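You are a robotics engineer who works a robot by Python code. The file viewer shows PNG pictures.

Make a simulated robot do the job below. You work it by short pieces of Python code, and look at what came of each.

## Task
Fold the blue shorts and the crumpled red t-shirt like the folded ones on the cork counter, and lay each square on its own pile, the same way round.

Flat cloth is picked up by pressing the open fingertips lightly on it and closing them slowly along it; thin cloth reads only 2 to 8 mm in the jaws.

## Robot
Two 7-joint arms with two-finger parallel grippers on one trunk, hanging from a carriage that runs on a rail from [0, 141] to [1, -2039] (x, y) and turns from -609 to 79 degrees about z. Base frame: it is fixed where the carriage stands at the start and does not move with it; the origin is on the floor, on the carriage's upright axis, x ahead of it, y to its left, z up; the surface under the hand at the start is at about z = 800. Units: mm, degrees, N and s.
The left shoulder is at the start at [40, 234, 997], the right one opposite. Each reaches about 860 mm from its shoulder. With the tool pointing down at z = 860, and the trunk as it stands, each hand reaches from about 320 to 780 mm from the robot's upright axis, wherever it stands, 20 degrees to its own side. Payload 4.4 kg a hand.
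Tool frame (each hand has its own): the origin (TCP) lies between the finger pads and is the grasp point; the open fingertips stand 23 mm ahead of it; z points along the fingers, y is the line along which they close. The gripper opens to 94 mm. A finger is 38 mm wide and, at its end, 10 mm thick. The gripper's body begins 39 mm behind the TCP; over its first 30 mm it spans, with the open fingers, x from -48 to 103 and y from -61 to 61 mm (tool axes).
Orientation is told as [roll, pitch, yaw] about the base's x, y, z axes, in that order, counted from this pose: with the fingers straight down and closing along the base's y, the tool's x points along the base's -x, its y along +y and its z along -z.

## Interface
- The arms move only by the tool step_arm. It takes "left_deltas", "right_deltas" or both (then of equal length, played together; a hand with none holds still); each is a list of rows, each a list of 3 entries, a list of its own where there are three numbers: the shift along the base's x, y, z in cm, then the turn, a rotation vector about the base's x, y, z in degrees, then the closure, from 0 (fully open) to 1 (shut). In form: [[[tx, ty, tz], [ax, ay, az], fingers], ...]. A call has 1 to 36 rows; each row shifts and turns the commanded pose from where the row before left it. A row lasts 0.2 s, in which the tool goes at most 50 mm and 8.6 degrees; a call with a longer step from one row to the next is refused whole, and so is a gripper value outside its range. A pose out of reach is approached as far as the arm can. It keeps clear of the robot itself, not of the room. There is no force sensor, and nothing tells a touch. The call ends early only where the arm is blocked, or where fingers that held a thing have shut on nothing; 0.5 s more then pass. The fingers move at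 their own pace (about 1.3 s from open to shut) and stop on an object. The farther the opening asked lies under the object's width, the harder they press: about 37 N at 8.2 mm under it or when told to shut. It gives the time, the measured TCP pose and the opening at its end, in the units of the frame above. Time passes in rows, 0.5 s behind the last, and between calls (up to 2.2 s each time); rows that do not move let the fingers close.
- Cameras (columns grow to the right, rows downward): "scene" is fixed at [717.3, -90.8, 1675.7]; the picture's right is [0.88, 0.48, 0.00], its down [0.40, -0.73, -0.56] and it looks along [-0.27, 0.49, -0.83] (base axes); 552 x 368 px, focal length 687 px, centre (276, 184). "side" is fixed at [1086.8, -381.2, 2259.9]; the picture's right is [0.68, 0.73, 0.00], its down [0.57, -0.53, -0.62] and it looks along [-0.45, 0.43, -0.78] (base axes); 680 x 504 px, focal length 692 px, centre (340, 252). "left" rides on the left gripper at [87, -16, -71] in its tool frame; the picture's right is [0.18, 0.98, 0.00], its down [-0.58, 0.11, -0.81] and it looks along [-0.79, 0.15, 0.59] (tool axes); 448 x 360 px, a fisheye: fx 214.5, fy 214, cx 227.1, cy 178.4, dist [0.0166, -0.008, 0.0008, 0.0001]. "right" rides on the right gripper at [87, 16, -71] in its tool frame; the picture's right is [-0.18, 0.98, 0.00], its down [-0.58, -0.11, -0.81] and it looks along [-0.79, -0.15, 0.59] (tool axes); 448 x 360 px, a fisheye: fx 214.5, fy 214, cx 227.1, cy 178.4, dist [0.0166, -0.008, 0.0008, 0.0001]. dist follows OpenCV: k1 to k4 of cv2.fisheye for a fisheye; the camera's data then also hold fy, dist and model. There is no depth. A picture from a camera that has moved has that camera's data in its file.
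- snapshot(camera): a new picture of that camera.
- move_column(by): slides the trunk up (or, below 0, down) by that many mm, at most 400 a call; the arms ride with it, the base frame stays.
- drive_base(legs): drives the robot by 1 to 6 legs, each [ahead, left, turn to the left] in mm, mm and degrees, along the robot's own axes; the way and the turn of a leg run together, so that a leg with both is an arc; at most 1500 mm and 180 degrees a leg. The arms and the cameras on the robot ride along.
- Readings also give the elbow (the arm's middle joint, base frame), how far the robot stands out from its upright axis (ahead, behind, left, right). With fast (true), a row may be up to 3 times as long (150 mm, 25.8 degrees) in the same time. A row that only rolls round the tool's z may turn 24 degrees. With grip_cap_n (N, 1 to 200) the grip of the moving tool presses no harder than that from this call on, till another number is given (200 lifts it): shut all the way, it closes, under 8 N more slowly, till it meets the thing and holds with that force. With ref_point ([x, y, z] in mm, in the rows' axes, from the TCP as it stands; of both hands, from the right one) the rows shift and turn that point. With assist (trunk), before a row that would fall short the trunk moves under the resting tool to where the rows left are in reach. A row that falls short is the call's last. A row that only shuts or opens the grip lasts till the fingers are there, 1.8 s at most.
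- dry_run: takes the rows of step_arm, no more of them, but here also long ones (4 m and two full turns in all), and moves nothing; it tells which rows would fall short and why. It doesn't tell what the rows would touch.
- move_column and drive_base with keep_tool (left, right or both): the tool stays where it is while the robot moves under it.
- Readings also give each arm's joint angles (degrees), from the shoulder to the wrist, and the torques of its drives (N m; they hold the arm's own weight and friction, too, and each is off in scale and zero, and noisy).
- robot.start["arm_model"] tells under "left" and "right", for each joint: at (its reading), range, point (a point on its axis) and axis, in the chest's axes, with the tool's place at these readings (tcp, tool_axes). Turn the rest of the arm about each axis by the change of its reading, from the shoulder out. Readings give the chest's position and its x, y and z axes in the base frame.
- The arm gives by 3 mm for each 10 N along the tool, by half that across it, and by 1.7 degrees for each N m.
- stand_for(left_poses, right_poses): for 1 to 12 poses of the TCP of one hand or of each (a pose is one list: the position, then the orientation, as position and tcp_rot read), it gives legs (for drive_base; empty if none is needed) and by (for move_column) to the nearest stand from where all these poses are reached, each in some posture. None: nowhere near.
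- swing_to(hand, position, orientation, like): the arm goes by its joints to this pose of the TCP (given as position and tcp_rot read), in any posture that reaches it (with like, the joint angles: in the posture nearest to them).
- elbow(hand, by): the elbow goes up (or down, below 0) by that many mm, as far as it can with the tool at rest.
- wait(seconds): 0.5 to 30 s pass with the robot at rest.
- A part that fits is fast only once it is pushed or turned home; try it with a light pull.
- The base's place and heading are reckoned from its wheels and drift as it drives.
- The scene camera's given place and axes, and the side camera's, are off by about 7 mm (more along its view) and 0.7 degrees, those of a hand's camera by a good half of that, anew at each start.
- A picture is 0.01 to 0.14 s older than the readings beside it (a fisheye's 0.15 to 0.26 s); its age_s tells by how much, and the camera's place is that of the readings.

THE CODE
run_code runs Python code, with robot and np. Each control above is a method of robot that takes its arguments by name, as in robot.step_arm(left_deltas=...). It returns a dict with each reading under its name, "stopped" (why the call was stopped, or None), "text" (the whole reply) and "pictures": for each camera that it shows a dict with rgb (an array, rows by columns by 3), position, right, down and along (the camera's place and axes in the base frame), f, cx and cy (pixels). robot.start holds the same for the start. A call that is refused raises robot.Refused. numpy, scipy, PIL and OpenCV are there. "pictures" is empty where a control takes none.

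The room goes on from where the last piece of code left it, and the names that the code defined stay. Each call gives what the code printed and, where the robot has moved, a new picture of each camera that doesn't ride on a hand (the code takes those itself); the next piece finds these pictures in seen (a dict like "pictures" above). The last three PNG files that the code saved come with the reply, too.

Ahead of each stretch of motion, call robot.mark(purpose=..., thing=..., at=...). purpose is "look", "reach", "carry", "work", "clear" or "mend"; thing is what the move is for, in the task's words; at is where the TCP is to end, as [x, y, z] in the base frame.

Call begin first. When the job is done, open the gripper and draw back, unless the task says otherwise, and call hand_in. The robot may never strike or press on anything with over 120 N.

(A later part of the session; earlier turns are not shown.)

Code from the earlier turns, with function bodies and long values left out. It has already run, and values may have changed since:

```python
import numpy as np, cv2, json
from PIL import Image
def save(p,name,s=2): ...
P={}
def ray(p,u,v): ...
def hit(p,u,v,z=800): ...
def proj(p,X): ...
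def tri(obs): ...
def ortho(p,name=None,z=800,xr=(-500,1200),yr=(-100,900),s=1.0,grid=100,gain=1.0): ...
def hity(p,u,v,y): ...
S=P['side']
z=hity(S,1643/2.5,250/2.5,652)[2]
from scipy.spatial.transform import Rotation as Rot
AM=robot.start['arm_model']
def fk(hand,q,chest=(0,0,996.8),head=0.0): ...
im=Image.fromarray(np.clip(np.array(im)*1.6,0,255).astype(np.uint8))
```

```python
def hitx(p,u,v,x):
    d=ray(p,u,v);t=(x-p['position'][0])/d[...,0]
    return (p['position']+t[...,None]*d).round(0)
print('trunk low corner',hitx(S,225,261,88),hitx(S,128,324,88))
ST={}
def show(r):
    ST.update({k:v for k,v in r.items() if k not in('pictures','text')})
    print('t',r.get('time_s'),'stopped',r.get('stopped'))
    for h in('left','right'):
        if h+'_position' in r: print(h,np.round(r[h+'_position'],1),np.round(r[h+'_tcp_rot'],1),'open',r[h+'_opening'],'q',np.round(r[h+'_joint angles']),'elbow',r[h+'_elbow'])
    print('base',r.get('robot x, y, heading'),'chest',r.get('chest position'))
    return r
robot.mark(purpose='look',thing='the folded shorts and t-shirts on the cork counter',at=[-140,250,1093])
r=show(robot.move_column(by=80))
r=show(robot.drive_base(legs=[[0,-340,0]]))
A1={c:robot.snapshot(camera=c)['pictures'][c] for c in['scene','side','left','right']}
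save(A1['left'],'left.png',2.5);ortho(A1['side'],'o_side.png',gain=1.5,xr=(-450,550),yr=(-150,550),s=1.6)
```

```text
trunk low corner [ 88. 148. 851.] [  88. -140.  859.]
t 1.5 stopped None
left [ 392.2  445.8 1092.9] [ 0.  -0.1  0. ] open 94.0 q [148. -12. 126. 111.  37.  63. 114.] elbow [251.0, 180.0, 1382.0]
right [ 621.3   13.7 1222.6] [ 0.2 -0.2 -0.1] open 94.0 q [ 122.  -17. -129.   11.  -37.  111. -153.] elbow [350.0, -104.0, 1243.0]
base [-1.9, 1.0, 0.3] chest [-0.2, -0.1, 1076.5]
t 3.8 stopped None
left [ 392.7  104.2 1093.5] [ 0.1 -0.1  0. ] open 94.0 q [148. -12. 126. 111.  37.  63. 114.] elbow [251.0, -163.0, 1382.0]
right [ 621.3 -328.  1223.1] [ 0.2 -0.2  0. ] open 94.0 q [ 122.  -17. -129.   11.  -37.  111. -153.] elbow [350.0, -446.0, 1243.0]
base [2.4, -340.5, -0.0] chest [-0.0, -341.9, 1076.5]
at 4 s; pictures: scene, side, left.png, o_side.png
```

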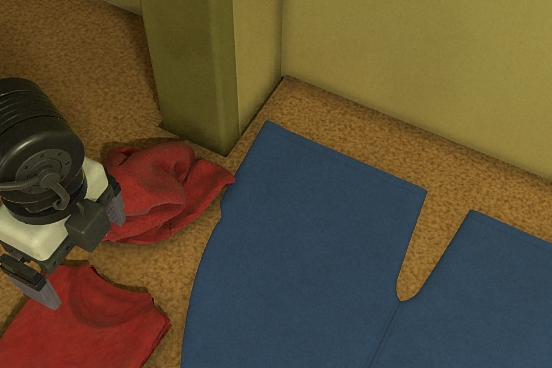

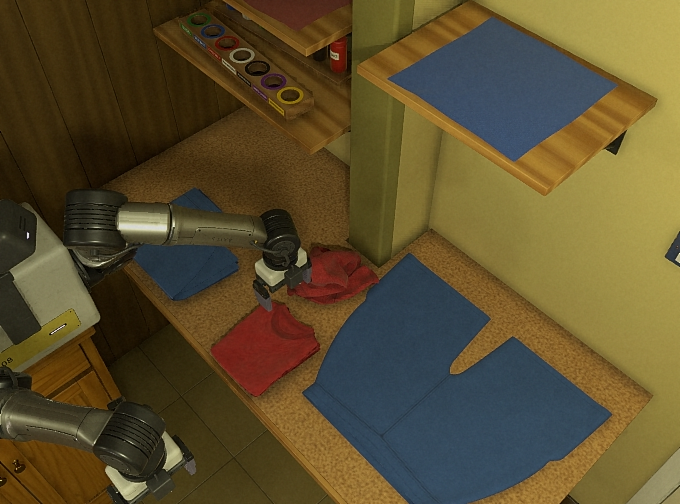

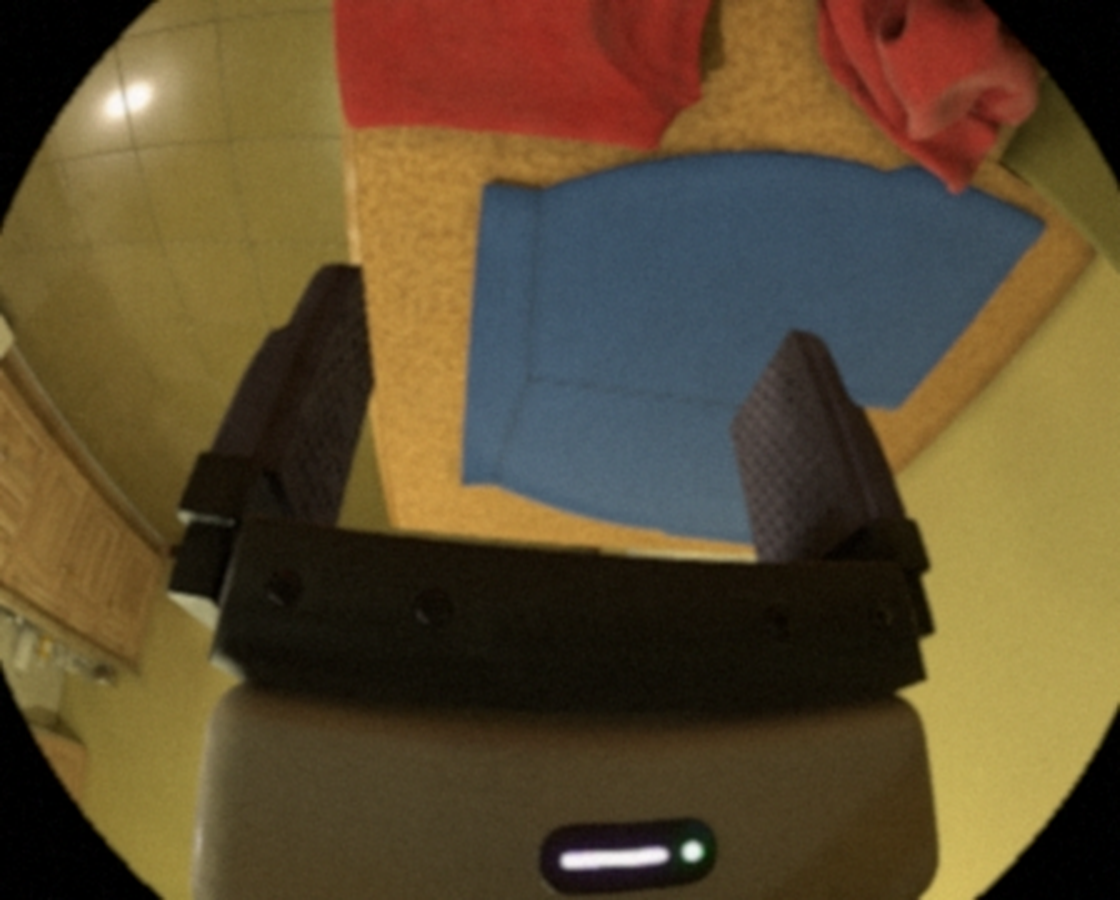

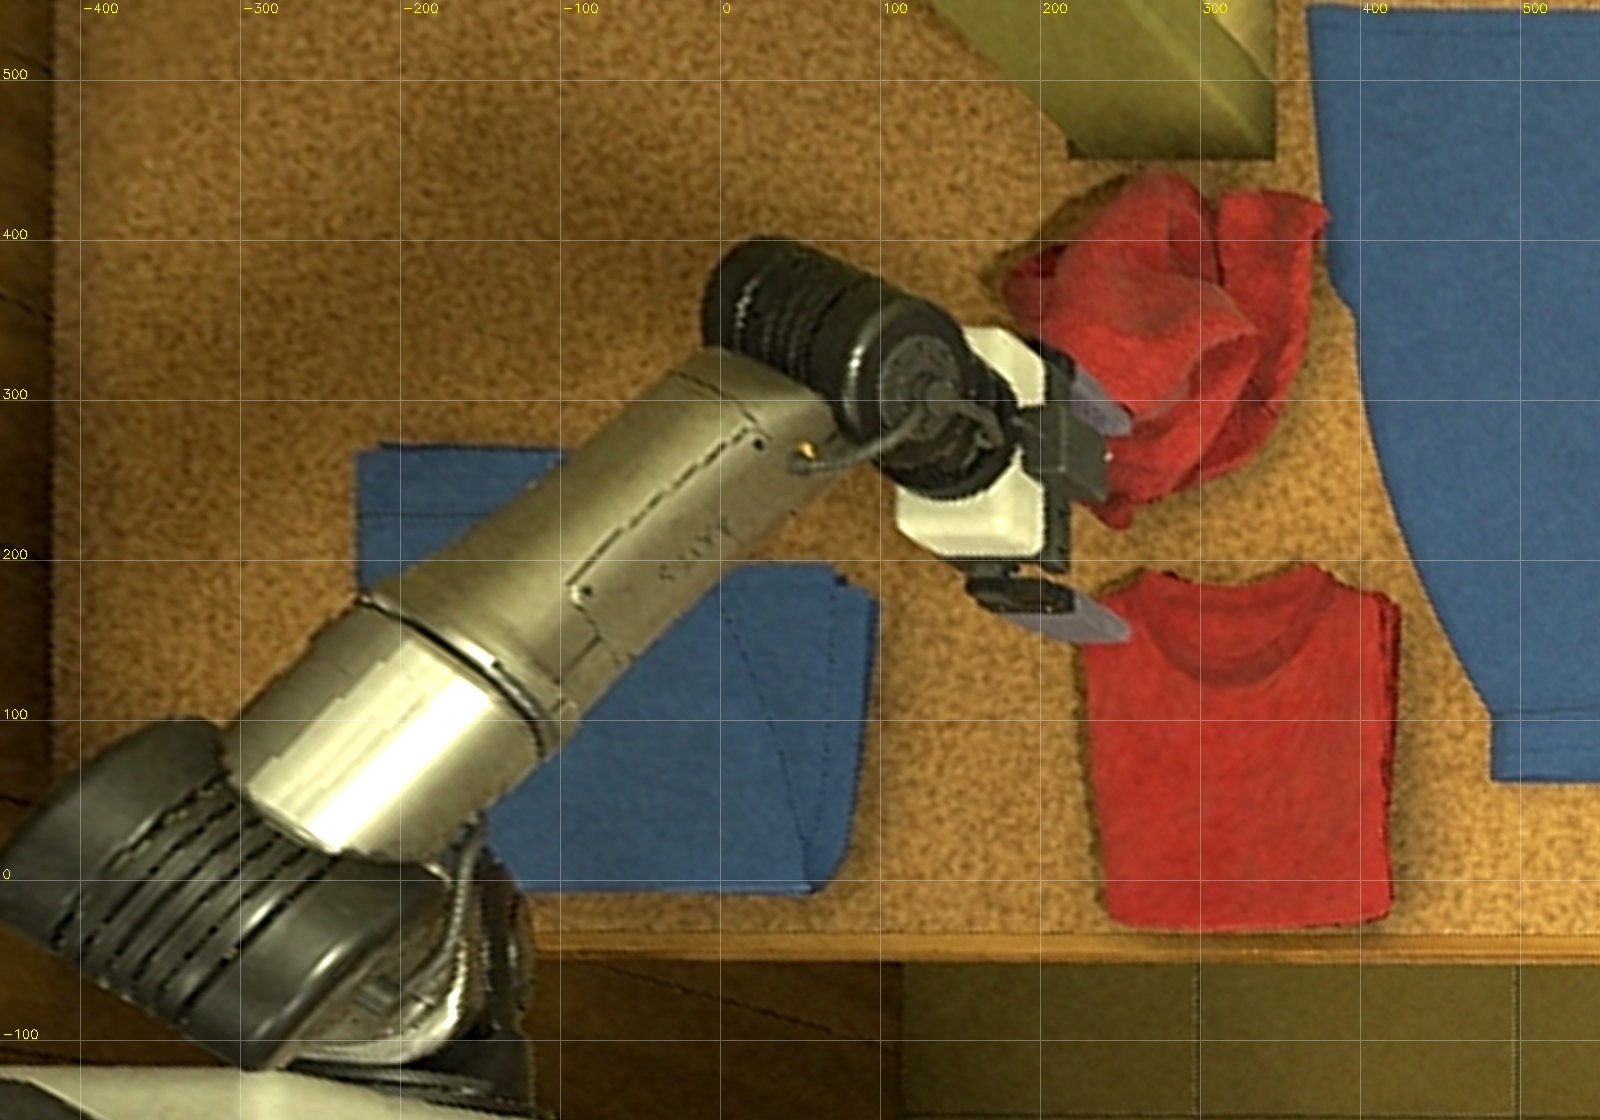

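```python
def crop(p,box,name,s=8,gain=1.6,gamma=1.0):
    a=np.asarray(p['rgb'])[box[1]:box[3],box[0]:box[2]].astype(np.uint8)
    a=cv2.resize(a,None,fx=s,fy=s,interpolation=cv2.INTER_CUBIC).astype(float)
    a=np.clip(255*(np.clip(a*gain/255,0,1))**gamma,0,255).astype(np.uint8)
    for u in range((box[0]//20+1)*20,box[2],20):
        c=int((u-box[0]+.5)*s);cv2.line(a,(c,0),(c,8),(255,255,0),1);cv2.putText(a,str(u),(c-12,22),0,0.42,(255,255,0),1)
    for v in range((box[1]//20+1)*20,box[3],20):
        c=int((v-box[1]+.5)*s);cv2.line(a,(0,c),(8,c),(255,255,0),1);cv2.putText(a,str(v),(10,c+4),0,0.42,(255,255,0),1)
    if name: Image.fromarray(a).save(name)
    return a
def avg(cam,n=6):
    ps=[robot.snapshot(camera=cam)['pictures'][cam] for i in range(n)]
    p=dict(ps[-1]);p['rgb']=np.mean([q['rgb'] for q in ps],0).round().astype(np.uint8);return p
A1['side']=avg('side');A1['scene']=avg('scene')
crop(A1['side'],(110,170,260,310),'c1.png',s=9,gain=2.2)
crop(A1['side'],(195,285,335,405),'c2.png',s=9,gain=1.7)
crop(A1['scene'],(0,240,190,368),'c3.png',s=8,gain=1.7)
```

```text
at 4 s; pictures: c1.png, c2.png, c3.png
```

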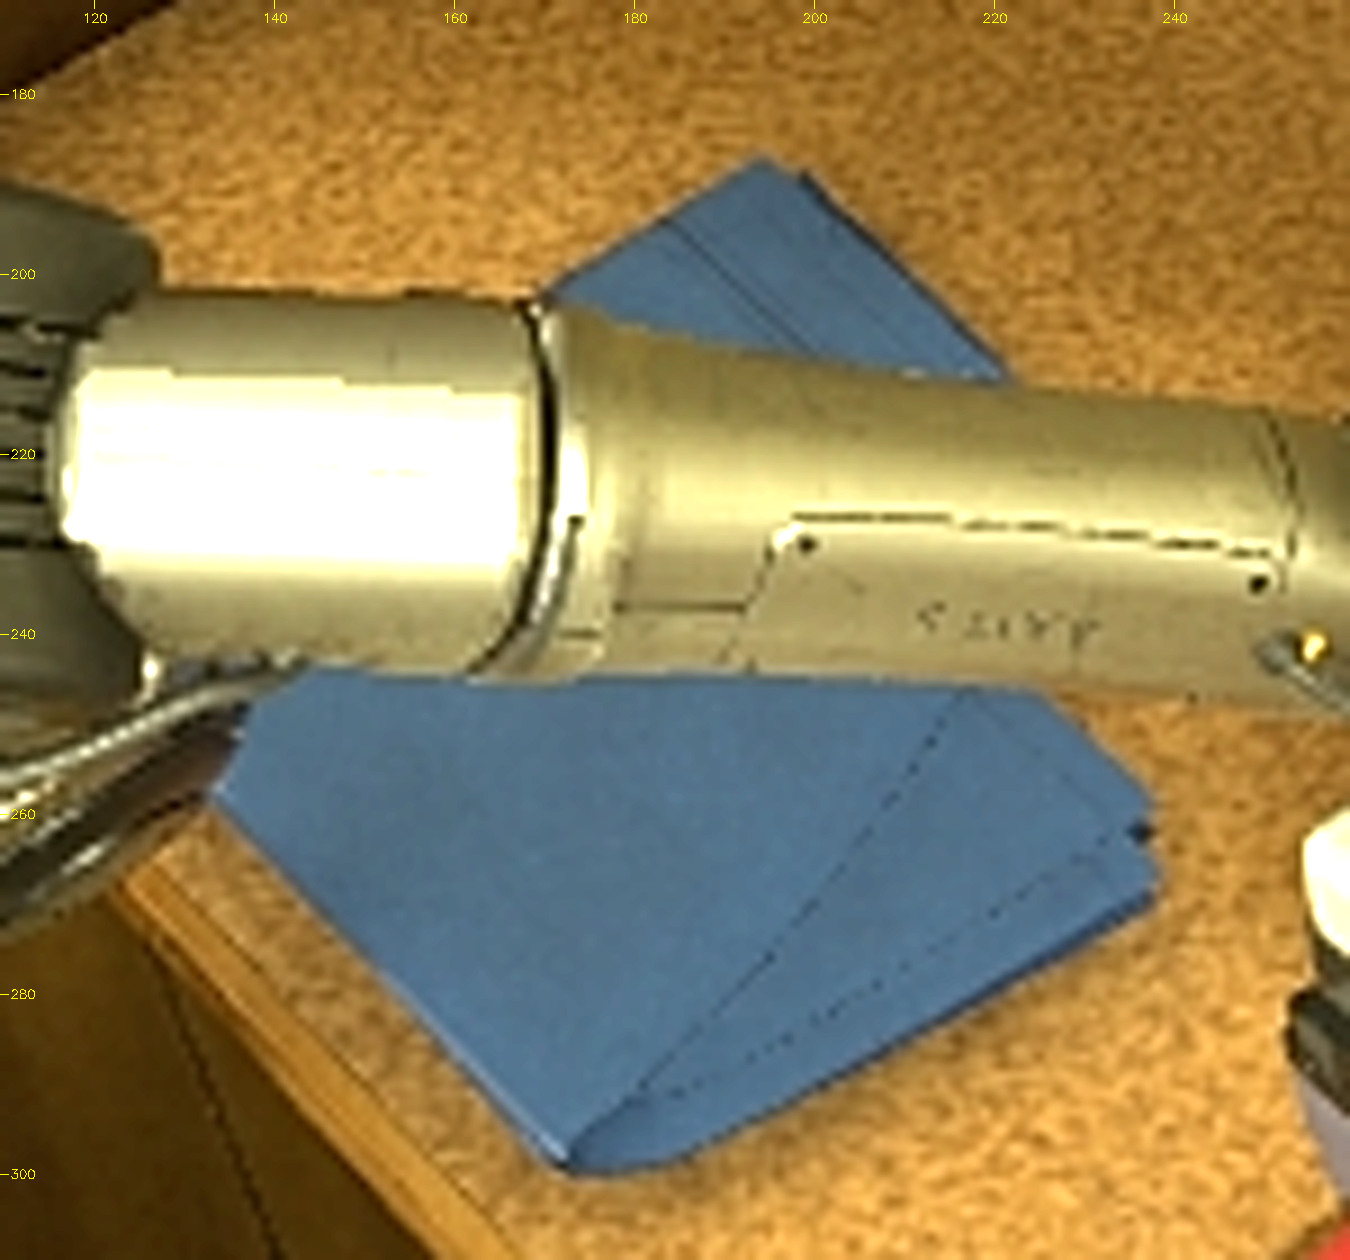

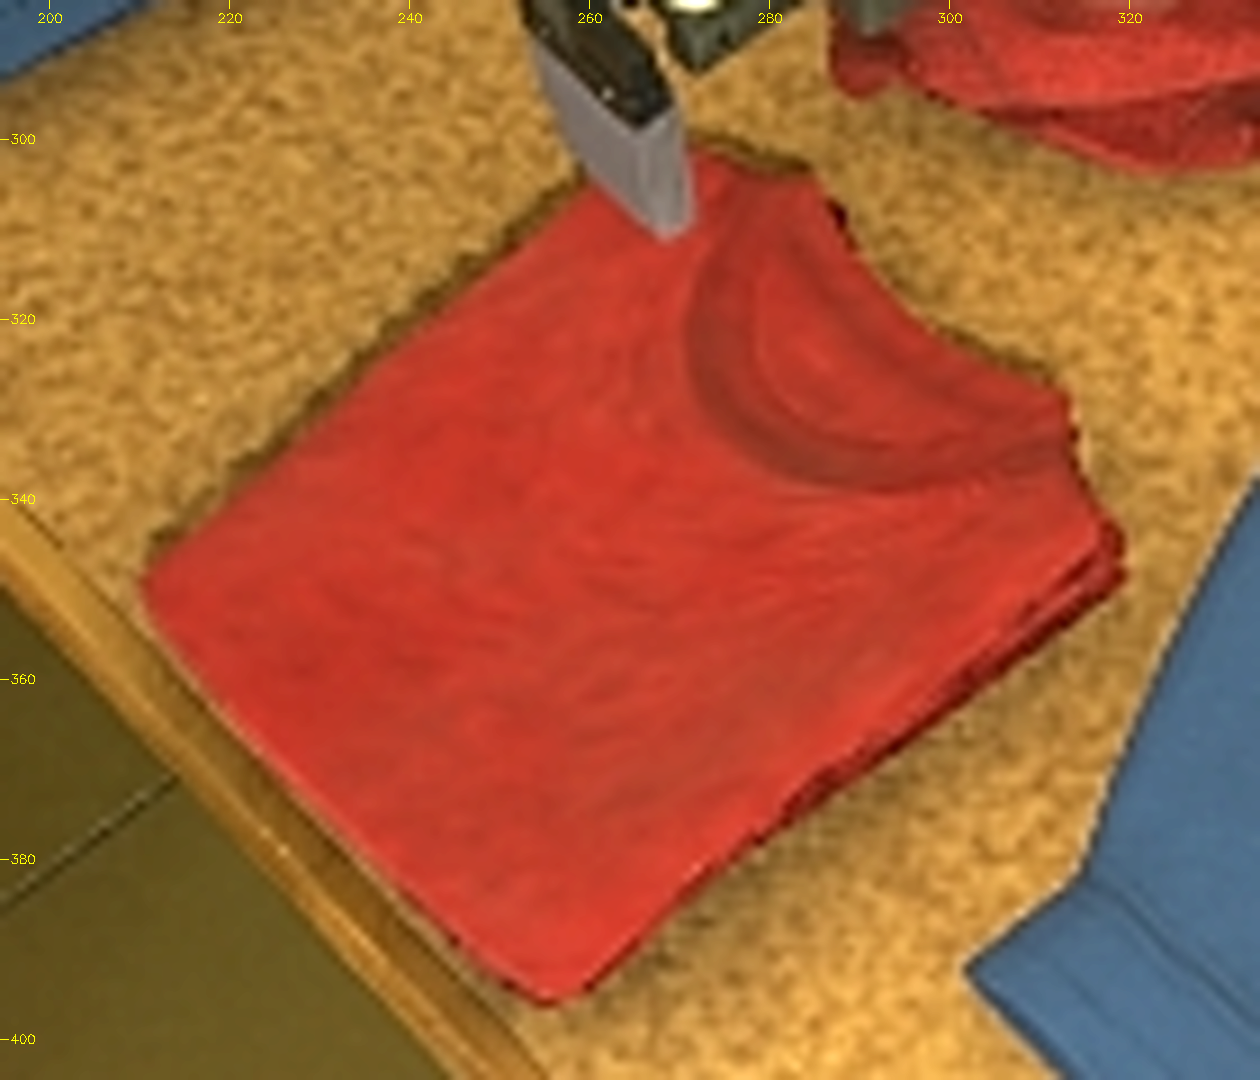

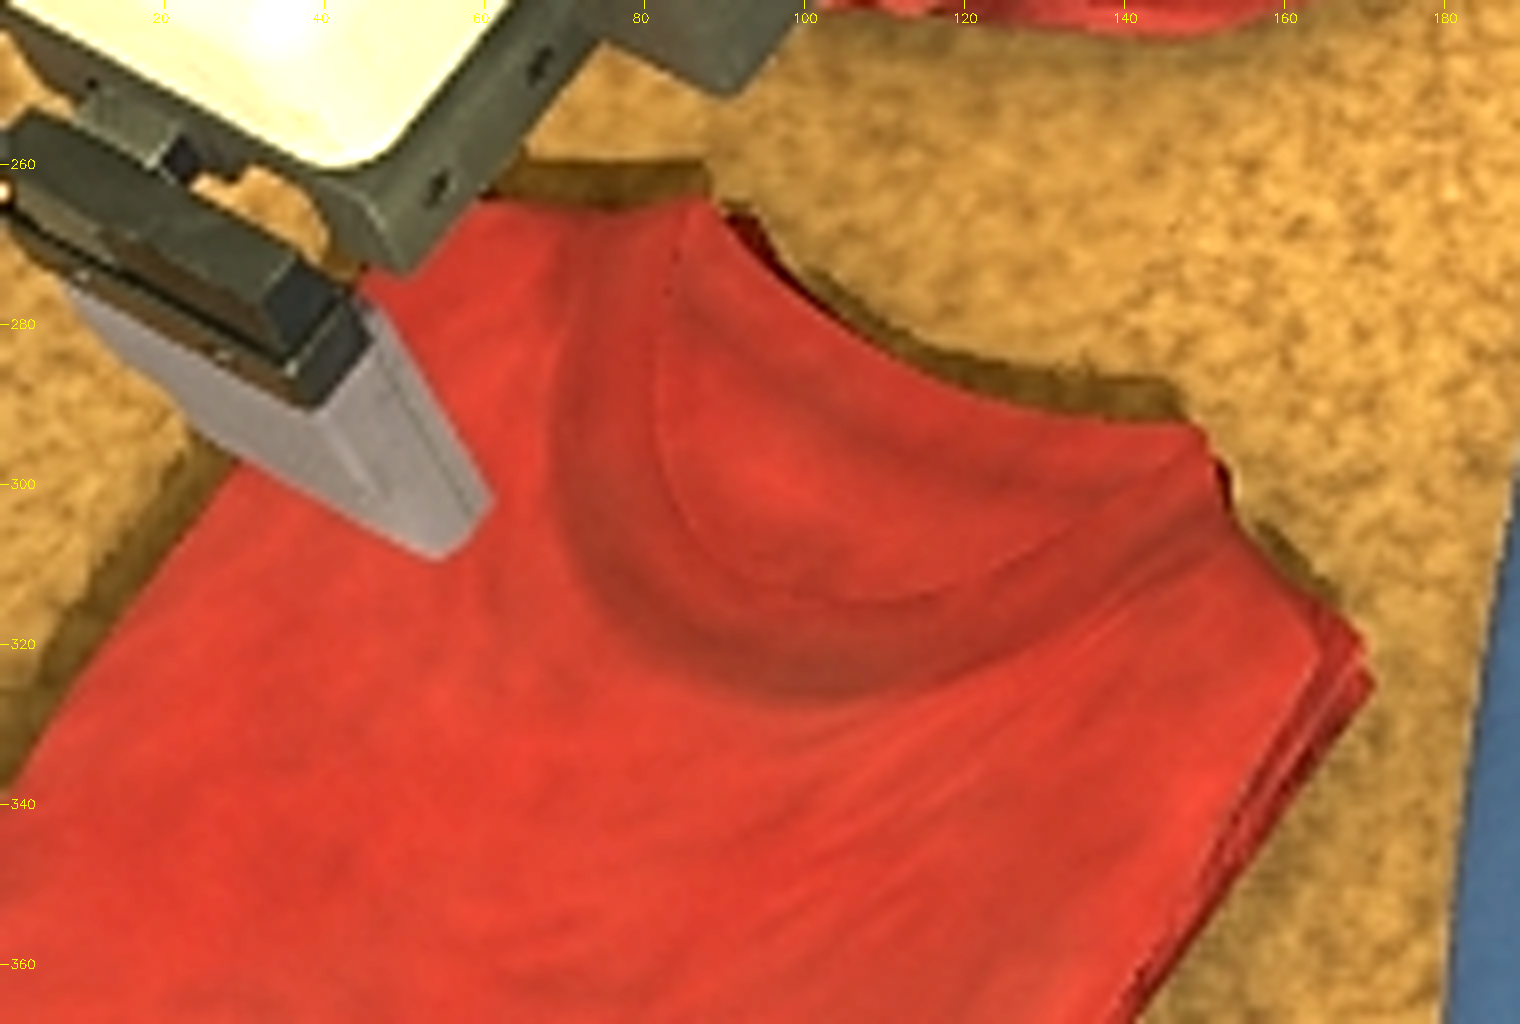

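```python
def avgf(cam,n=12):
    ps=[robot.snapshot(camera=cam)['pictures'][cam] for i in range(n)]
    p=dict(ps[-1]);p['rgb']=np.mean([q['rgb'] for q in ps],0);return p
def enh(p,name,z,xr,yr,s,ch=2,k=5,sig=25):
    xs=np.arange(xr[0],xr[1],1/s);ys=np.arange(yr[1],yr[0],-1/s);X,Y=np.meshgrid(xs,ys)
    uv=proj(p,np.stack([X,Y,np.full_like(X,z)],-1)).astype(np.float32)
    im=cv2.remap(np.asarray(p['rgb']).astype(np.float32),uv[...,0],uv[...,1],cv2.INTER_CUBIC)
    g=im.sum(-1)/3
    m=((im[...,2]>im[...,0]*1.2) if ch==2 else (im[...,0]>im[...,1]*2.0)).astype(np.float32)
    b=cv2.GaussianBlur(g*m,(0,0),sig*s)/(cv2.GaussianBlur(m,(0,0),sig*s)+1e-6)
    e=np.clip(140+k*140*(g/(b+1e-3)-1),0,255)
    out=np.where(m[...,None]>0,np.stack([e]*3,-1),np.clip(im*1.2,0,255)).astype(np.uint8).copy()
    for x in range(int(np.ceil(xr[0]/50))*50,xr[1],50):
        c=int((x-xr[0])*s);cv2.line(out,(c,0),(c,8),(255,255,0),1);cv2.putText(out,str(x),(c+2,18),0,0.42,(255,255,0),1)
    for y in range(int(np.ceil(yr[0]/50))*50,yr[1],50):
        r=int((yr[1]-y)*s);cv2.line(out,(0,r),(8,r),(255,255,0),1);cv2.putText(out,str(y),(10,r+4),0,0.42,(255,255,0),1)
    if name: Image.fromarray(out).save(name)
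    return out
Sa=avgf('side');La=avgf('left')
enh(Sa,'e1.png',802,(330,1050),(20,580),2)
enh(Sa,'e2.png',815,(-260,140),(-60,300),3)
enh(La,'e3.png',802,(380,950),(20,400),2.2)
```

```text
at 4 s; pictures: e1.png, e2.png, e3.png
```

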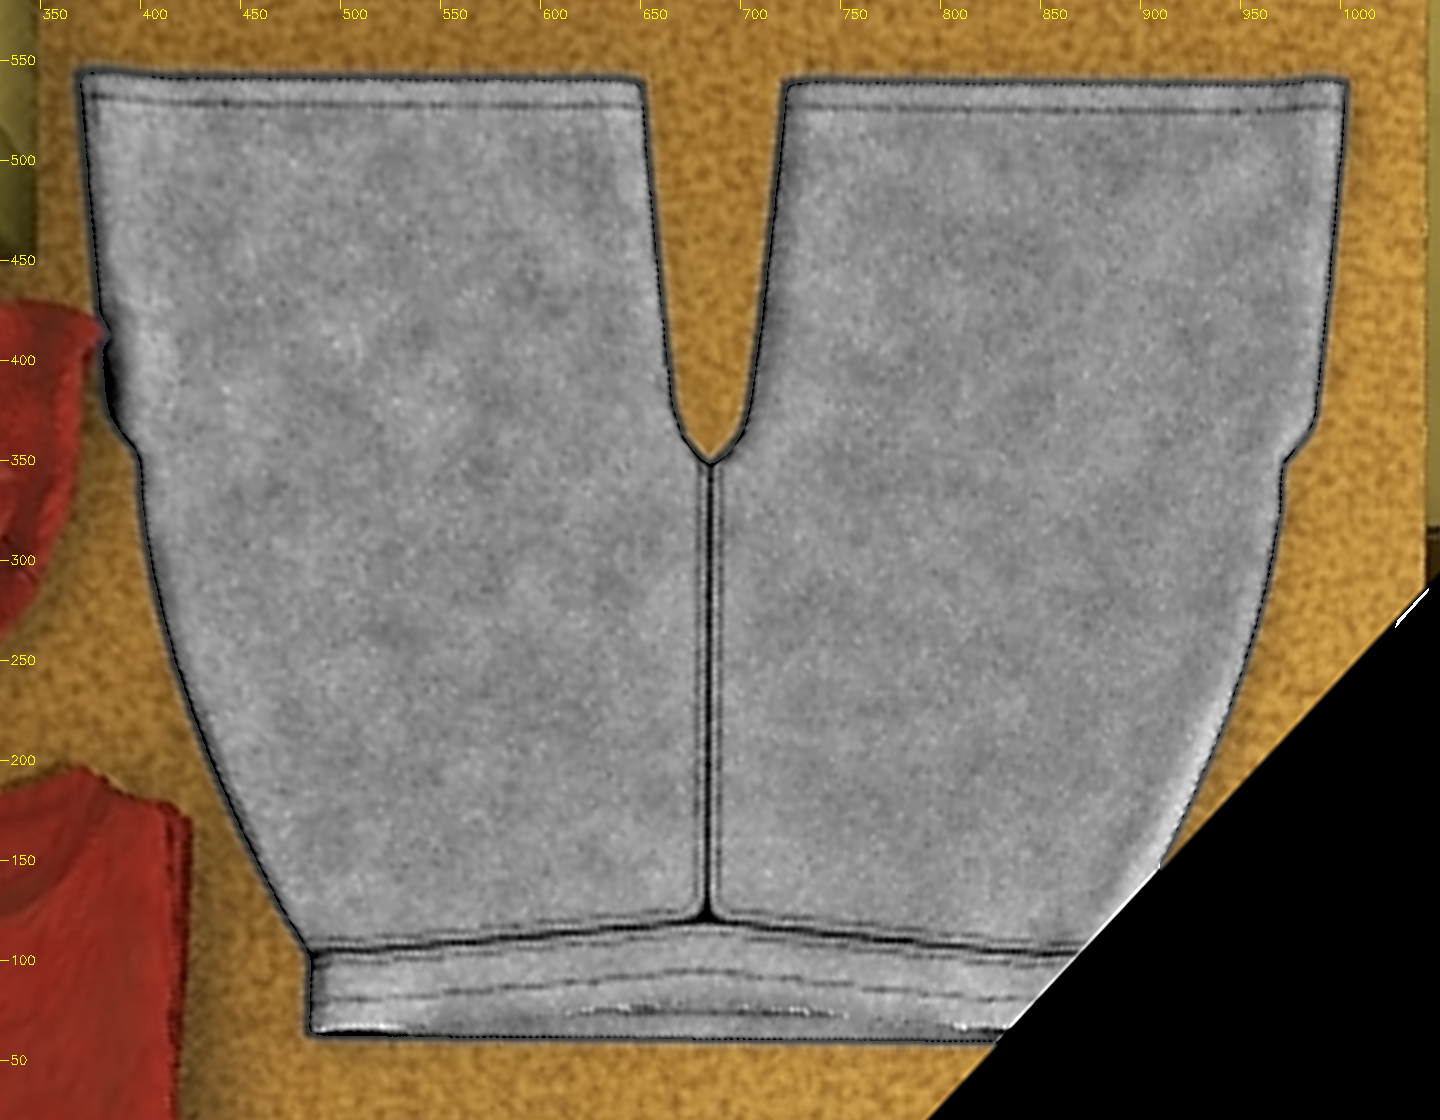

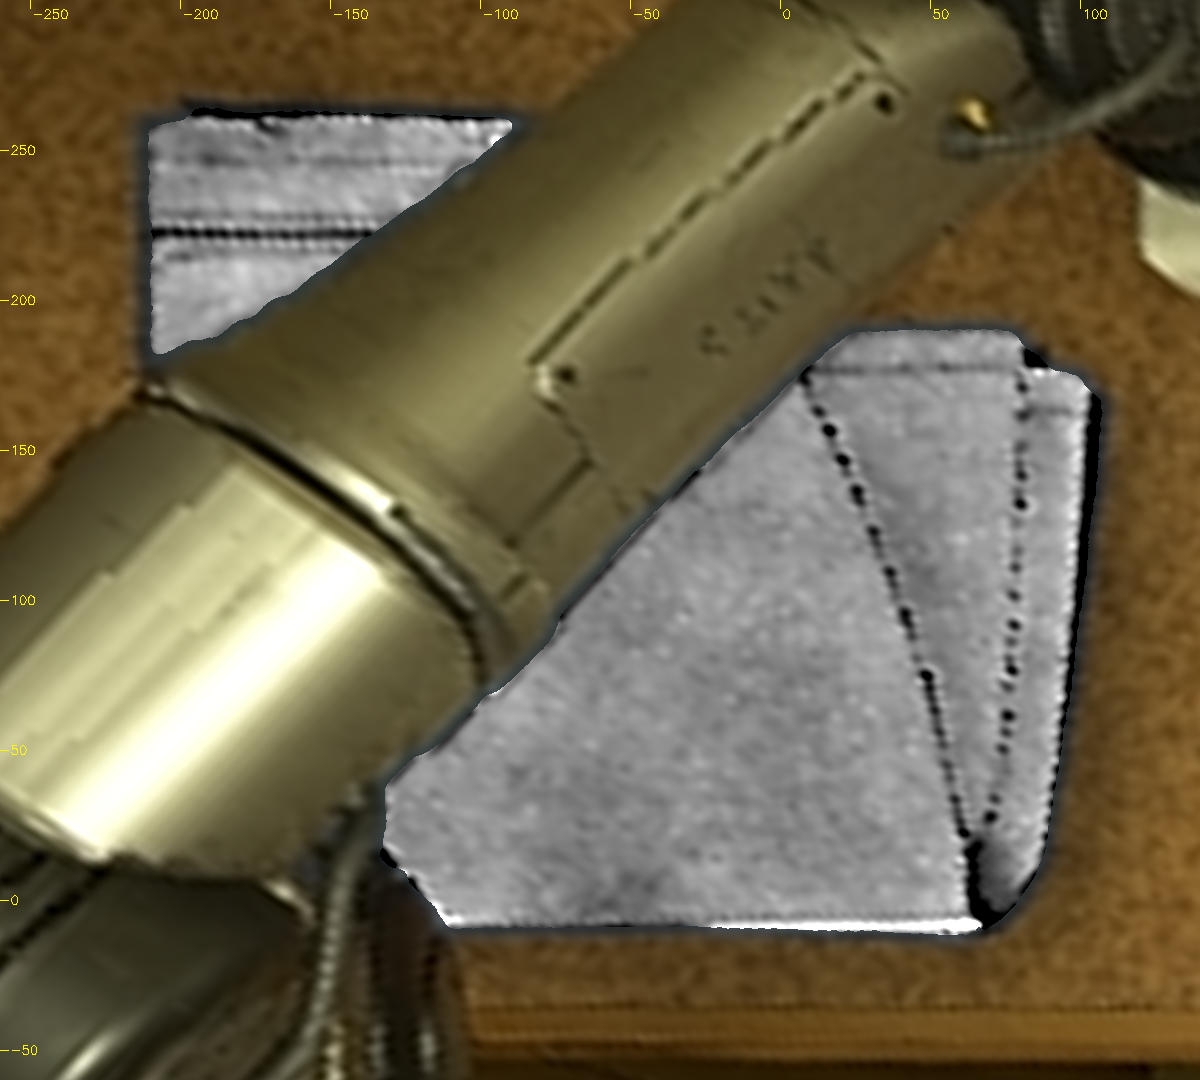

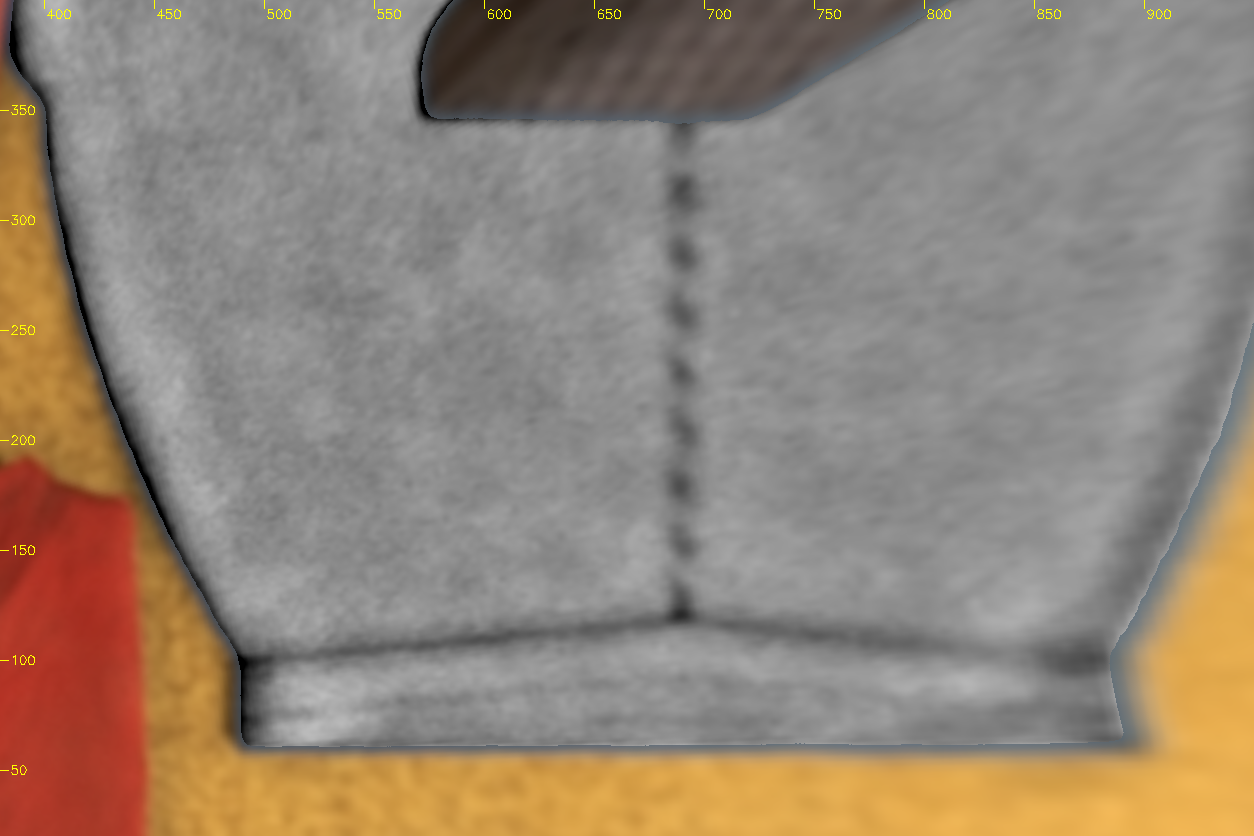

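```python
R0=np.diag([-1.,1,-1])
def RPY(r,p,y): return Rot.from_euler('xyz',[r,p,y],degrees=True).as_matrix()@R0
def toRPY(R): return Rot.from_matrix(R@R0).as_euler('xyz',degrees=True)
def ORI(yaw,tilt=0,az=0):
    "yaw about z, then lean the wrist by tilt toward azimuth az"
    a=np.radians(az);axis=np.array([-np.sin(a),np.cos(a),0])
    return Rot.from_rotvec(axis*np.radians(tilt)).as_matrix()@RPY(0,0,yaw)
print(robot.dry_run(left_deltas=[[[5,30,-10],[0,0,-90],0],[[0,10,-10],[0,0,-90],0]]))
print(robot.stand_for(left_poses=[[395,520,825,0,20,180],[775,500,835,0,0,0]],right_poses=[[505,85,825,0,0,90],[660,85,835,0,0,90]]))
S=A1['side']
for zz in [1050,1075,1100,1125]:
  print(zz,[hit(S,u,v,zz).round() for u,v in [(153,29),(311,152),(350,128)]])
crop(Sa,(140,0,460,280),'c1.png',s=4.5,gain=1.8)
```

```text
{'stopped': None, 'text': 'left hand would fall short: row 2 (row 2: the arm is stretched; short by 51.0 mm and 32.0 degrees; no clear posture reaches the last pose from here; with assist the robot looks for a place from which the rows are in reach)', 'left hand would fall short': 'row 2 (row 2: the arm is stretched; short by 51.0 mm and 32.0 degrees; no clear posture reaches the last pose from here; with assist the robot looks for a place from which the rows are in reach)', 'pictures': {}}
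{'stopped': None, 'text': 'legs: None\nby: None', 'legs': None, 'by': None, 'pictures': {}}
1050 [array([-624.,  451., 1050.]), array([  99.,  443., 1050.]), array([ 101.,  577., 1050.])]
1075 [array([-588.,  434., 1075.]), array([ 119.,  426., 1075.]), array([ 121.,  557., 1075.])]
1100 [array([-553.,  416., 1100.]), array([ 140.,  409., 1100.]), array([ 142.,  537., 1100.])]
1125 [array([-518.,  399., 1125.]), array([ 160.,  392., 1125.]), array([ 162.,  518., 1125.])]
at 4 s; pictures: scene, side, c1.png
```

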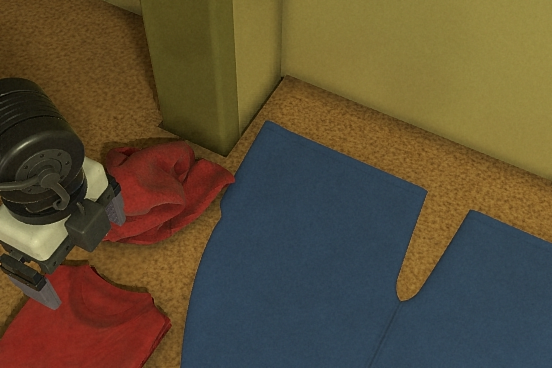

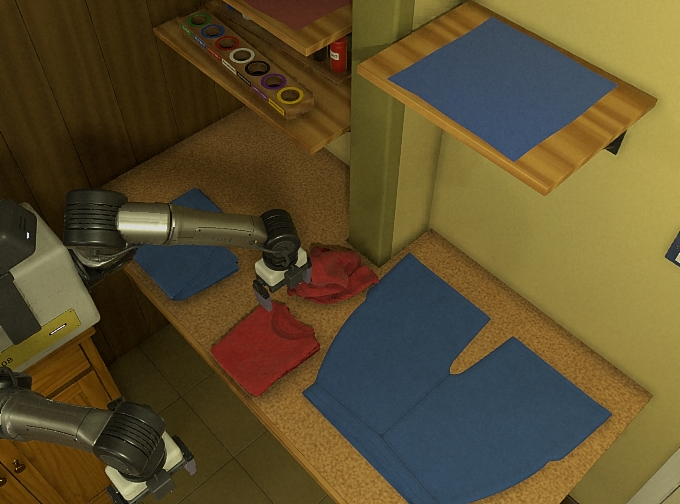

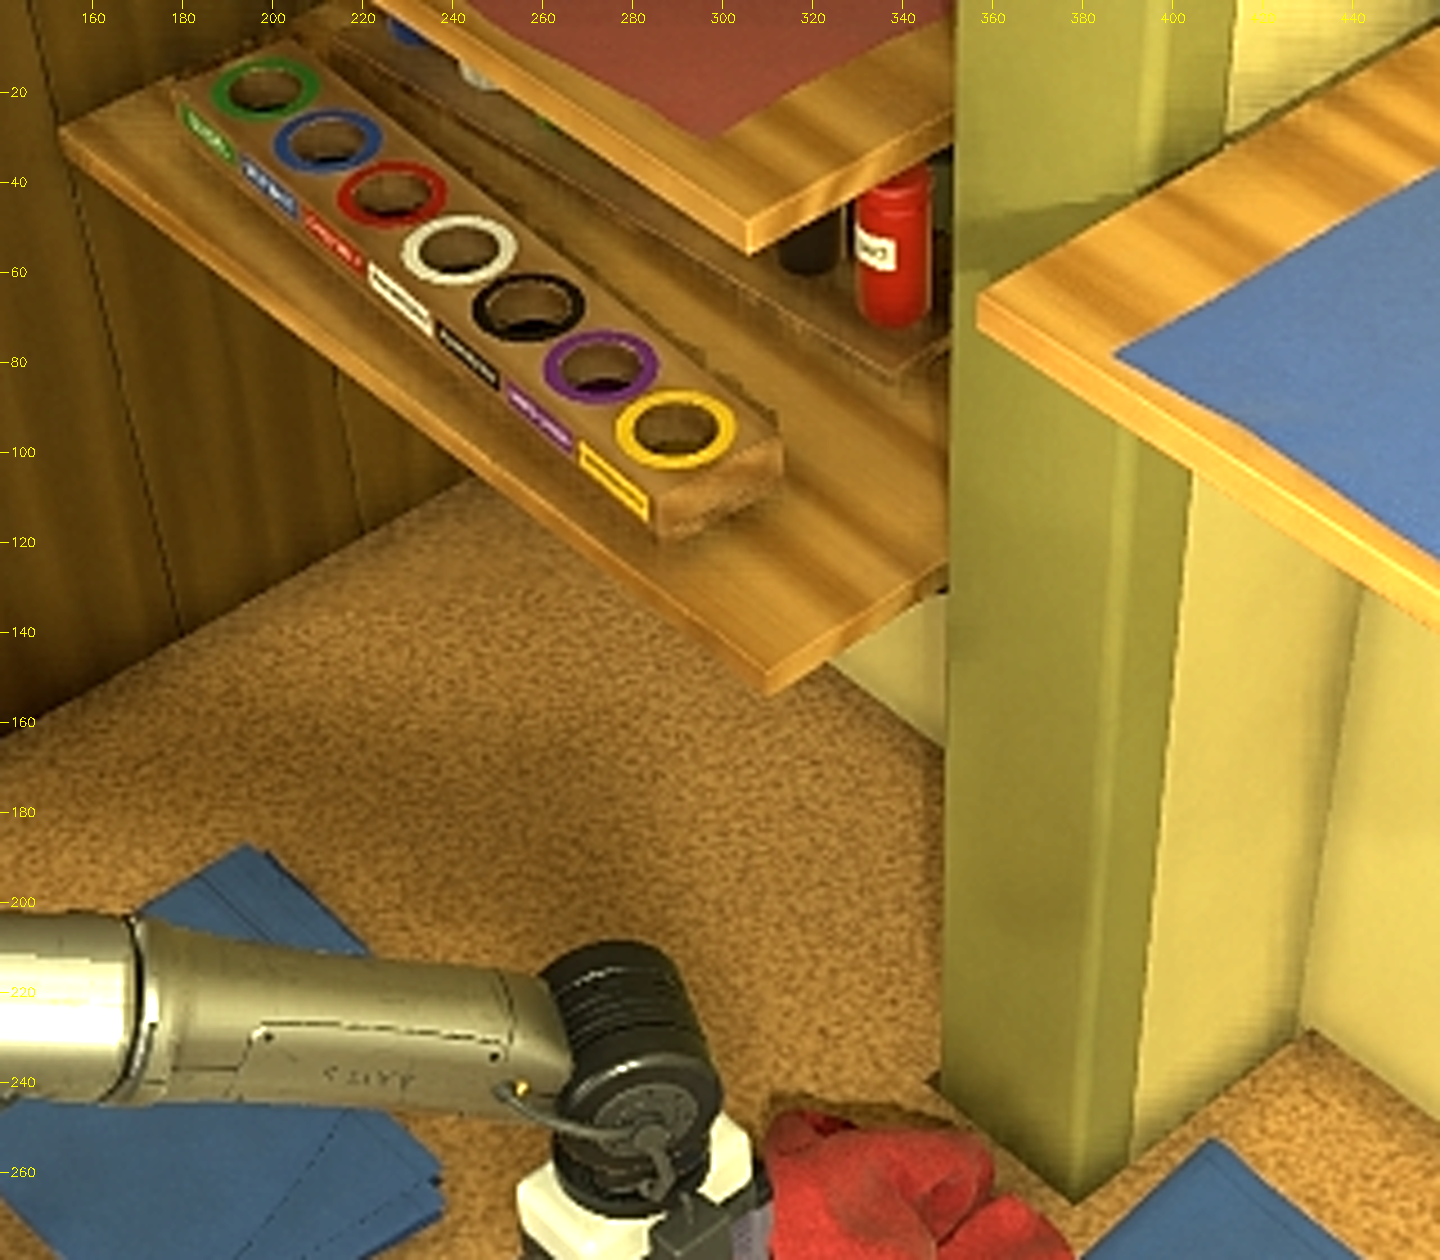

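```python
print([hit(S,u,v,1200).round() for u,v in [(153,28),(311,149)]])
BOX={'pillar':([215,450,0],[345,660,2500]),'wall':([-500,648,0],[1500,900,2500]),'wall2':([-700,-2500,0],[-413,900,2500]),
'shelfL':([-420,338,1178],[222,660,1290]),'shelfU':([-420,305,1440],[262,660,1510]),'shelfR':([352,338,1472],[775,660,1502]),
'brk1':([370,440,1350],[400,660,1480]),'brk2':([730,440,1350],[760,660,1480]),
'counter':([-420,-48,700],[1045,660,799]),'cab':([-420,-1500,0],[45,-198,862]),'redpile':([230,-35,800],[430,190,835]),'bluepile':([-230,-15,800],[105,270,820]),
'scenecam':([677,-131,1636],[757,-51,1716])}
def boxd(P,b):
    lo,hi=np.array(b[0]),np.array(b[1]);d=np.maximum(lo-P,P-hi)
    return np.linalg.norm(np.maximum(d,0),axis=-1)+np.minimum(d.max(-1),0)
def spheres(hand,q,chest,head,op=94):
    pts,tcp,TA,ax=fk(hand,q,chest,head);L=[]
    def seg(a,b,r0,r1,n,name):
        for t in np.linspace(0,1,n): L.append((a+(b-a)*t,r0+(r1-r0)*t,name))
    seg(pts[0],pts[1],60,72,2,'sh');seg(pts[2],pts[3],52,48,6,'upper');seg(pts[3]-ax[3]*25,pts[3]+ax[3]*25,58,58,2,'elbow')
    seg(pts[4],pts[5],44,36,6,'fore');seg(pts[5]-ax[5]*20,pts[5]+ax[5]*20,46,46,2,'wrist');seg(pts[6],pts[6],42,42,1,'flange')
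    T=lambda x,y,z:tcp+TA@np.array([x,y,z])
    seg(T(0,-45,-72),T(0,45,-72),33,33,3,'body');seg(T(-32,0,-65),T(-32,0,-65),22,22,1,'bodyb')
    s=-16 if hand=='left' else 16
    seg(T(90,s,-76),T(45,s/2,-105),22,12,3,'cam')
    for sg in(-1,1): seg(T(0,sg*(op/2+12),-35),T(0,sg*(op/2+8),-5),20,17,2,'fing')
    return L
def clear(hand,q,chest,head,op=94,skip=()):
    L=spheres(hand,q,chest,head,op);Pp=np.array([l[0] for l in L]);Rr=np.array([l[1] for l in L]);res=[]
    for n,b in BOX.items():
        if n in skip: continue
        d=boxd(Pp,b)-Rr
        if n in('counter','redpile','bluepile'): d=np.where([l[2]=='fing' for l in L],999,d)
        i=d.argmin();res.append((round(float(d[i])),n,L[i][2]))
    return sorted(res)
def ikstep(hand,q,p,R,chest,head,iters=30,null=None):
    q=np.array(q,float);rg=np.array(AM[hand]['range'])
    for it in range(iters):
        pts,tcp,TA,ax=fk(hand,q,chest,head)
        e=np.r_[(p-tcp)/300,Rot.from_matrix(R@TA.T).as_rotvec()]
        if np.linalg.norm(e)<1e-4 and (null is None or it>8): break
        J=np.vstack([np.cross(ax,tcp-pts).T/300,ax.T]);W=np.ones(7)
        for k in range(3):
            Jw=J*W;dq=W*(Jw.T@np.linalg.solve(Jw@Jw.T+1e-4*np.eye(6),e*min(1,0.3/max(np.linalg.norm(e),1e-9))))
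            bad=((q+np.degrees(dq)<rg[:,0]+1)&(dq<0))|((q+np.degrees(dq)>rg[:,1]-1)&(dq>0))
            if not bad.any(): break
            W[bad]=0.01
        q=np.clip(q+np.degrees(dq),rg[:,0]+.5,rg[:,1]-.5)
    pts,tcp,TA,ax=fk(hand,q,chest,head)
    return q,np.linalg.norm(p-tcp),np.degrees(Rot.from_matrix(R@TA.T).magnitude())
def family(hand,q0,p,R,chest,head,n=60,step=5):
    q,e,er=ikstep(hand,q0,np.array(p,float),R,chest,head,100);out=[]
    if e>1 or er>1: return []
    rg=np.array(AM[hand]['range'])
    for sg in(1,-1):
        qq=q.copy();prev=None;o=[]
        for i in range(n):
            pts,tcp,TA,ax=fk(hand,qq,chest,head);J=np.vstack([np.cross(ax,tcp-pts).T/300,ax.T]);nv=np.linalg.svd(J)[2][-1]
            if prev is None: nv=nv*np.sign(nv[2])*sg
            elif nv@prev<0: nv=-nv
            prev=nv;qn=qq+nv*step
            if (qn<rg[:,0]+1).any() or (qn>rg[:,1]-1).any(): break
            qq,e,er=ikstep(hand,qn,np.array(p,float),R,chest,head)
            if e>1: break
            o.append(qq)
        out=(o[::-1]+[q]) if sg==1 else out+o
    return out
ql=ST['left_joint angles']
for y0,h in[(0,0),(0,-15),(60,-15),(100,-15),(141,-15)]:
  ch=np.array([0,y0,1040.])
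  q,_,_=ikstep('left',ql,np.array([450,400,900.]),ORI(-90),ch,h,100)
  F=family('left',q,[395,520,822],ORI(-180,20,0),ch,h)
  print(y0,h,len(F))
  for q in F[:40:5]: print('   ',q.round(),fk('left',q,ch,h)[0][3].round(),clear('left',q,ch,h,60,skip=('counter',))[:3])
```

```text
[array([-415.,  350., 1200.]), array([ 214.,  347., 1200.])]
0 0 34
    [126.  15. 146.  99.  11.  46. -44.] [ 344.  347. 1231.] [(-7, 'shelfL', 'upper'), (20, 'pillar', 'bodyb'), (50, 'wall', 'body')]
    [120.   8. 138.  99.  28.  49. -57.] [ 369.  305. 1207.] [(20, 'pillar', 'bodyb'), (26, 'shelfL', 'upper'), (50, 'wall', 'body')]
    [113.   1. 128.  99.  43.  56. -69.] [ 392.  263. 1168.] [(20, 'pillar', 'bodyb'), (50, 'wall', 'body'), (61, 'shelfL', 'upper')]
    [104.  -5. 117.  99.  57.  66. -78.] [ 408.  228. 1115.] [(20, 'pillar', 'bodyb'), (50, 'wall', 'body'), (98, 'shelfL', 'upper')]
    [ 93.  -9. 104.  99.  69.  78. -85.] [ 414.  204. 1050.] [(20, 'pillar', 'bodyb'), (50, 'wall', 'body'), (101, 'shelfL', 'sh')]
    [ 81. -11.  90.  99.  79.  91. -88.] [409. 196. 980.] [(20, 'pillar', 'bodyb'), (50, 'wall', 'body'), (62, 'redpile', 'elbow')]
    [ 69.  -9.  76.  99.  89. 104. -90.] [392. 204. 911.] [(-1, 'redpile', 'elbow'), (20, 'pillar', 'bodyb'), (50, 'wall', 'body')]
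0 -15 53
    [167.  55. 140. 107. -53.  55.   2.] [ 246.  506. 1229.] [(-98, 'pillar', 'elbow'), (-50, 'shelfL', 'upper'), (50, 'wall', 'body')]
    [156.  47. 139. 107. -38.  46.  -9.] [ 289.  461. 1253.] [(-87, 'pillar', 'elbow'), (-40, 'shelfL', 'upper'), (50, 'wall', 'body')]
    [147.  39. 136. 107. -21.  41. -23.] [ 327.  418. 1260.] [(-45, 'pillar', 'elbow'), (-39, 'shelfL', 'upper'), (44, 'brk1', 'elbow')]
    [140.  33. 133. 107.  -4.  39. -37.] [ 360.  379. 1255.] [(-9, 'shelfL', 'upper'), (-6, 'pillar', 'elbow'), (45, 'brk1', 'elbow')]
    [133.  28. 130. 107.  14.  40. -52.] [ 391.  341. 1241.] [(20, 'pillar', 'bodyb'), (21, 'shelfL', 'upper'), (50, 'wall', 'body')]
    [125.  22. 125. 107.  31.  44. -67.] [ 420.  302. 1216.] [(20, 'pillar', 'bodyb'), (50, 'wall', 'body'), (53, 'shelfL', 'upper')]
    [115.  17. 119. 107.  46.  51. -79.] [ 447.  262. 1176.] [(20, 'pillar', 'bodyb'), (50, 'wall', 'body'), (83, 'shelfL', 'upper')]
    [104.  12. 111. 107.  60.  62. -89.] [ 467.  226. 1116.] [(20, 'pillar', 'bodyb'), (50, 'wall', 'body'), (112, 'shelfL', 'sh')]
60 -15 53
    [159.  48. 146. 115. -47.  47.   6.] [ 281.  526. 1254.] [(-112, 'pillar', 'upper'), (-44, 'shelfL', 'upper'), (46, 'wall', 'elbow')]
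    [150.  39. 143. 115. -31.  40.  -7.] [ 318.  477. 1270.] [(-100, 'pillar', 'elbow'), (-50, 'shelfL', 'upper'), (27, 'brk1', 'elbow')]
    [144.  32. 140. 115. -15.  36. -22.] [ 349.  433. 1273.] [(-62, 'pillar', 'elbow'), (-31, 'shelfL', 'upper'), (25, 'brk1', 'elbow')]
    [138.  26. 137. 115.   3.  35. -37.] [ 376.  393. 1266.] [(-18, 'pillar', 'elbow'), (-16, 'shelfL', 'upper'), (25, 'brk1', 'elbow')]
    [131.  20. 133. 115.  20.  37. -53.] [ 401.  353. 1251.] [(1, 'shelfL', 'upper'), (20, 'pillar', 'bodyb'), (50, 'wall', 'body')]
    [124.  15. 128. 115.  37.  42. -67.] [ 425.  310. 1224.] [(20, 'pillar', 'bodyb'), (25, 'shelfL', 'upper'), (50, 'wall', 'body')]
    [115.   8. 121. 115.  52.  50. -79.] [ 448.  266. 1180.] [(20, 'pillar', 'bodyb'), (50, 'wall', 'body'), (55, 'shelfL', 'upper')]
    [104.   3. 112. 115.  64.  62. -88.] [ 464.  226. 1117.] [(20, 'pillar', 'bodyb'), (50, 'wall', 'body'), (79, 'shelfL', 'sh')]
100 -15 46
    [146.  33. 146. 119. -24.  35.  -9.] [ 341.  476. 1279.] [(-75, 'pillar', 'elbow'), (-37, 'shelfL', 'upper'), (13, 'brk1', 'elbow')]
    [141.  26. 143. 119.  -6.  33. -24.] [ 365.  434. 1278.] [(-50, 'pillar', 'elbow'), (-23, 'shelfL', 'upper'), (13, 'brk1', 'elbow')]
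    [136.  20. 139. 119.  11.  33. -40.] [ 387.  393. 1269.] [(-19, 'shelfL', 'upper'), (-11, 'pillar', 'elbow'), (20, 'brk1', 'elbow')]
    [130.  14. 135. 119.  28.  36. -55.] [ 408.  351. 1251.] [(-8, 'shelfL', 'upper'), (20, 'pillar', 'bodyb'), (50, 'wall', 'body')]
    [122.   8. 129. 119.  44.  43. -69.] [ 429.  305. 1220.] [(15, 'shelfL', 'upper'), (20, 'pillar', 'bodyb'), (50, 'wall', 'body')]
    [113.   1. 121. 119.  57.  53. -81.] [ 447.  257. 1169.] [(20, 'pillar', 'bodyb'), (47, 'shelfL', 'upper'), (50, 'wall', 'body')]
    [101.  -5. 111. 119.  68.  66. -89.] [ 457.  218. 1100.] [(20, 'pillar', 'bodyb'), (50, 'wall', 'body'), (68, 'shelfL', 'sh')]
    [ 88.  -8. 100. 119.  77.  81. -93.] [ 455.  196. 1021.] [(20, 'pillar', 'bodyb'), (50, 'wall', 'body'), (68, 'shelfL', 'sh')]
141 -15 41
    [139.  21. 146. 123.   0.  31. -25.] [ 375.  438. 1282.] [(-38, 'pillar', 'elbow'), (-25, 'shelfL', 'upper'), (7, 'brk1', 'elbow')]
    [134.  15. 142. 123.  17.  32. -41.] [ 393.  396. 1272.] [(-20, 'shelfL', 'upper'), (-8, 'pillar', 'elbow'), (16, 'brk1', 'elbow')]
    [129.   8. 137. 123.  34.  36. -56.] [ 410.  351. 1252.] [(-10, 'shelfL', 'upper'), (20, 'pillar', 'bodyb'), (50, 'wall', 'body')]
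    [121.   1. 131. 123.  49.  44. -70.] [ 426.  301. 1216.] [(8, 'shelfL', 'upper'), (20, 'pillar', 'bodyb'), (50, 'wall', 'body')]
    [111.  -6. 122. 123.  62.  56. -80.] [ 439.  252. 1161.] [(20, 'pillar', 'bodyb'), (39, 'shelfL', 'upper'), (50, 'wall', 'body')]
    [ 99. -12. 111. 123.  71.  69. -87.] [ 443.  214. 1090.] [(20, 'pillar', 'bodyb'), (50, 'wall', 'body'), (66, 'shelfL', 'sh')]
    [ 86. -15.  98. 123.  78.  84. -91.] [ 437.  195. 1010.] [(20, 'pillar', 'bodyb'), (50, 'wall', 'body'), (66, 'shelfL', 'sh')]
    [ 72. -16.  85. 123.  84.  99. -93.] [421. 197. 930.] [(14, 'redpile', 'elbow'), (20, 'pillar', 'bodyb'), (50, 'wall', 'body')]
at 4 s; pictures: none, as the robot has not moved
```

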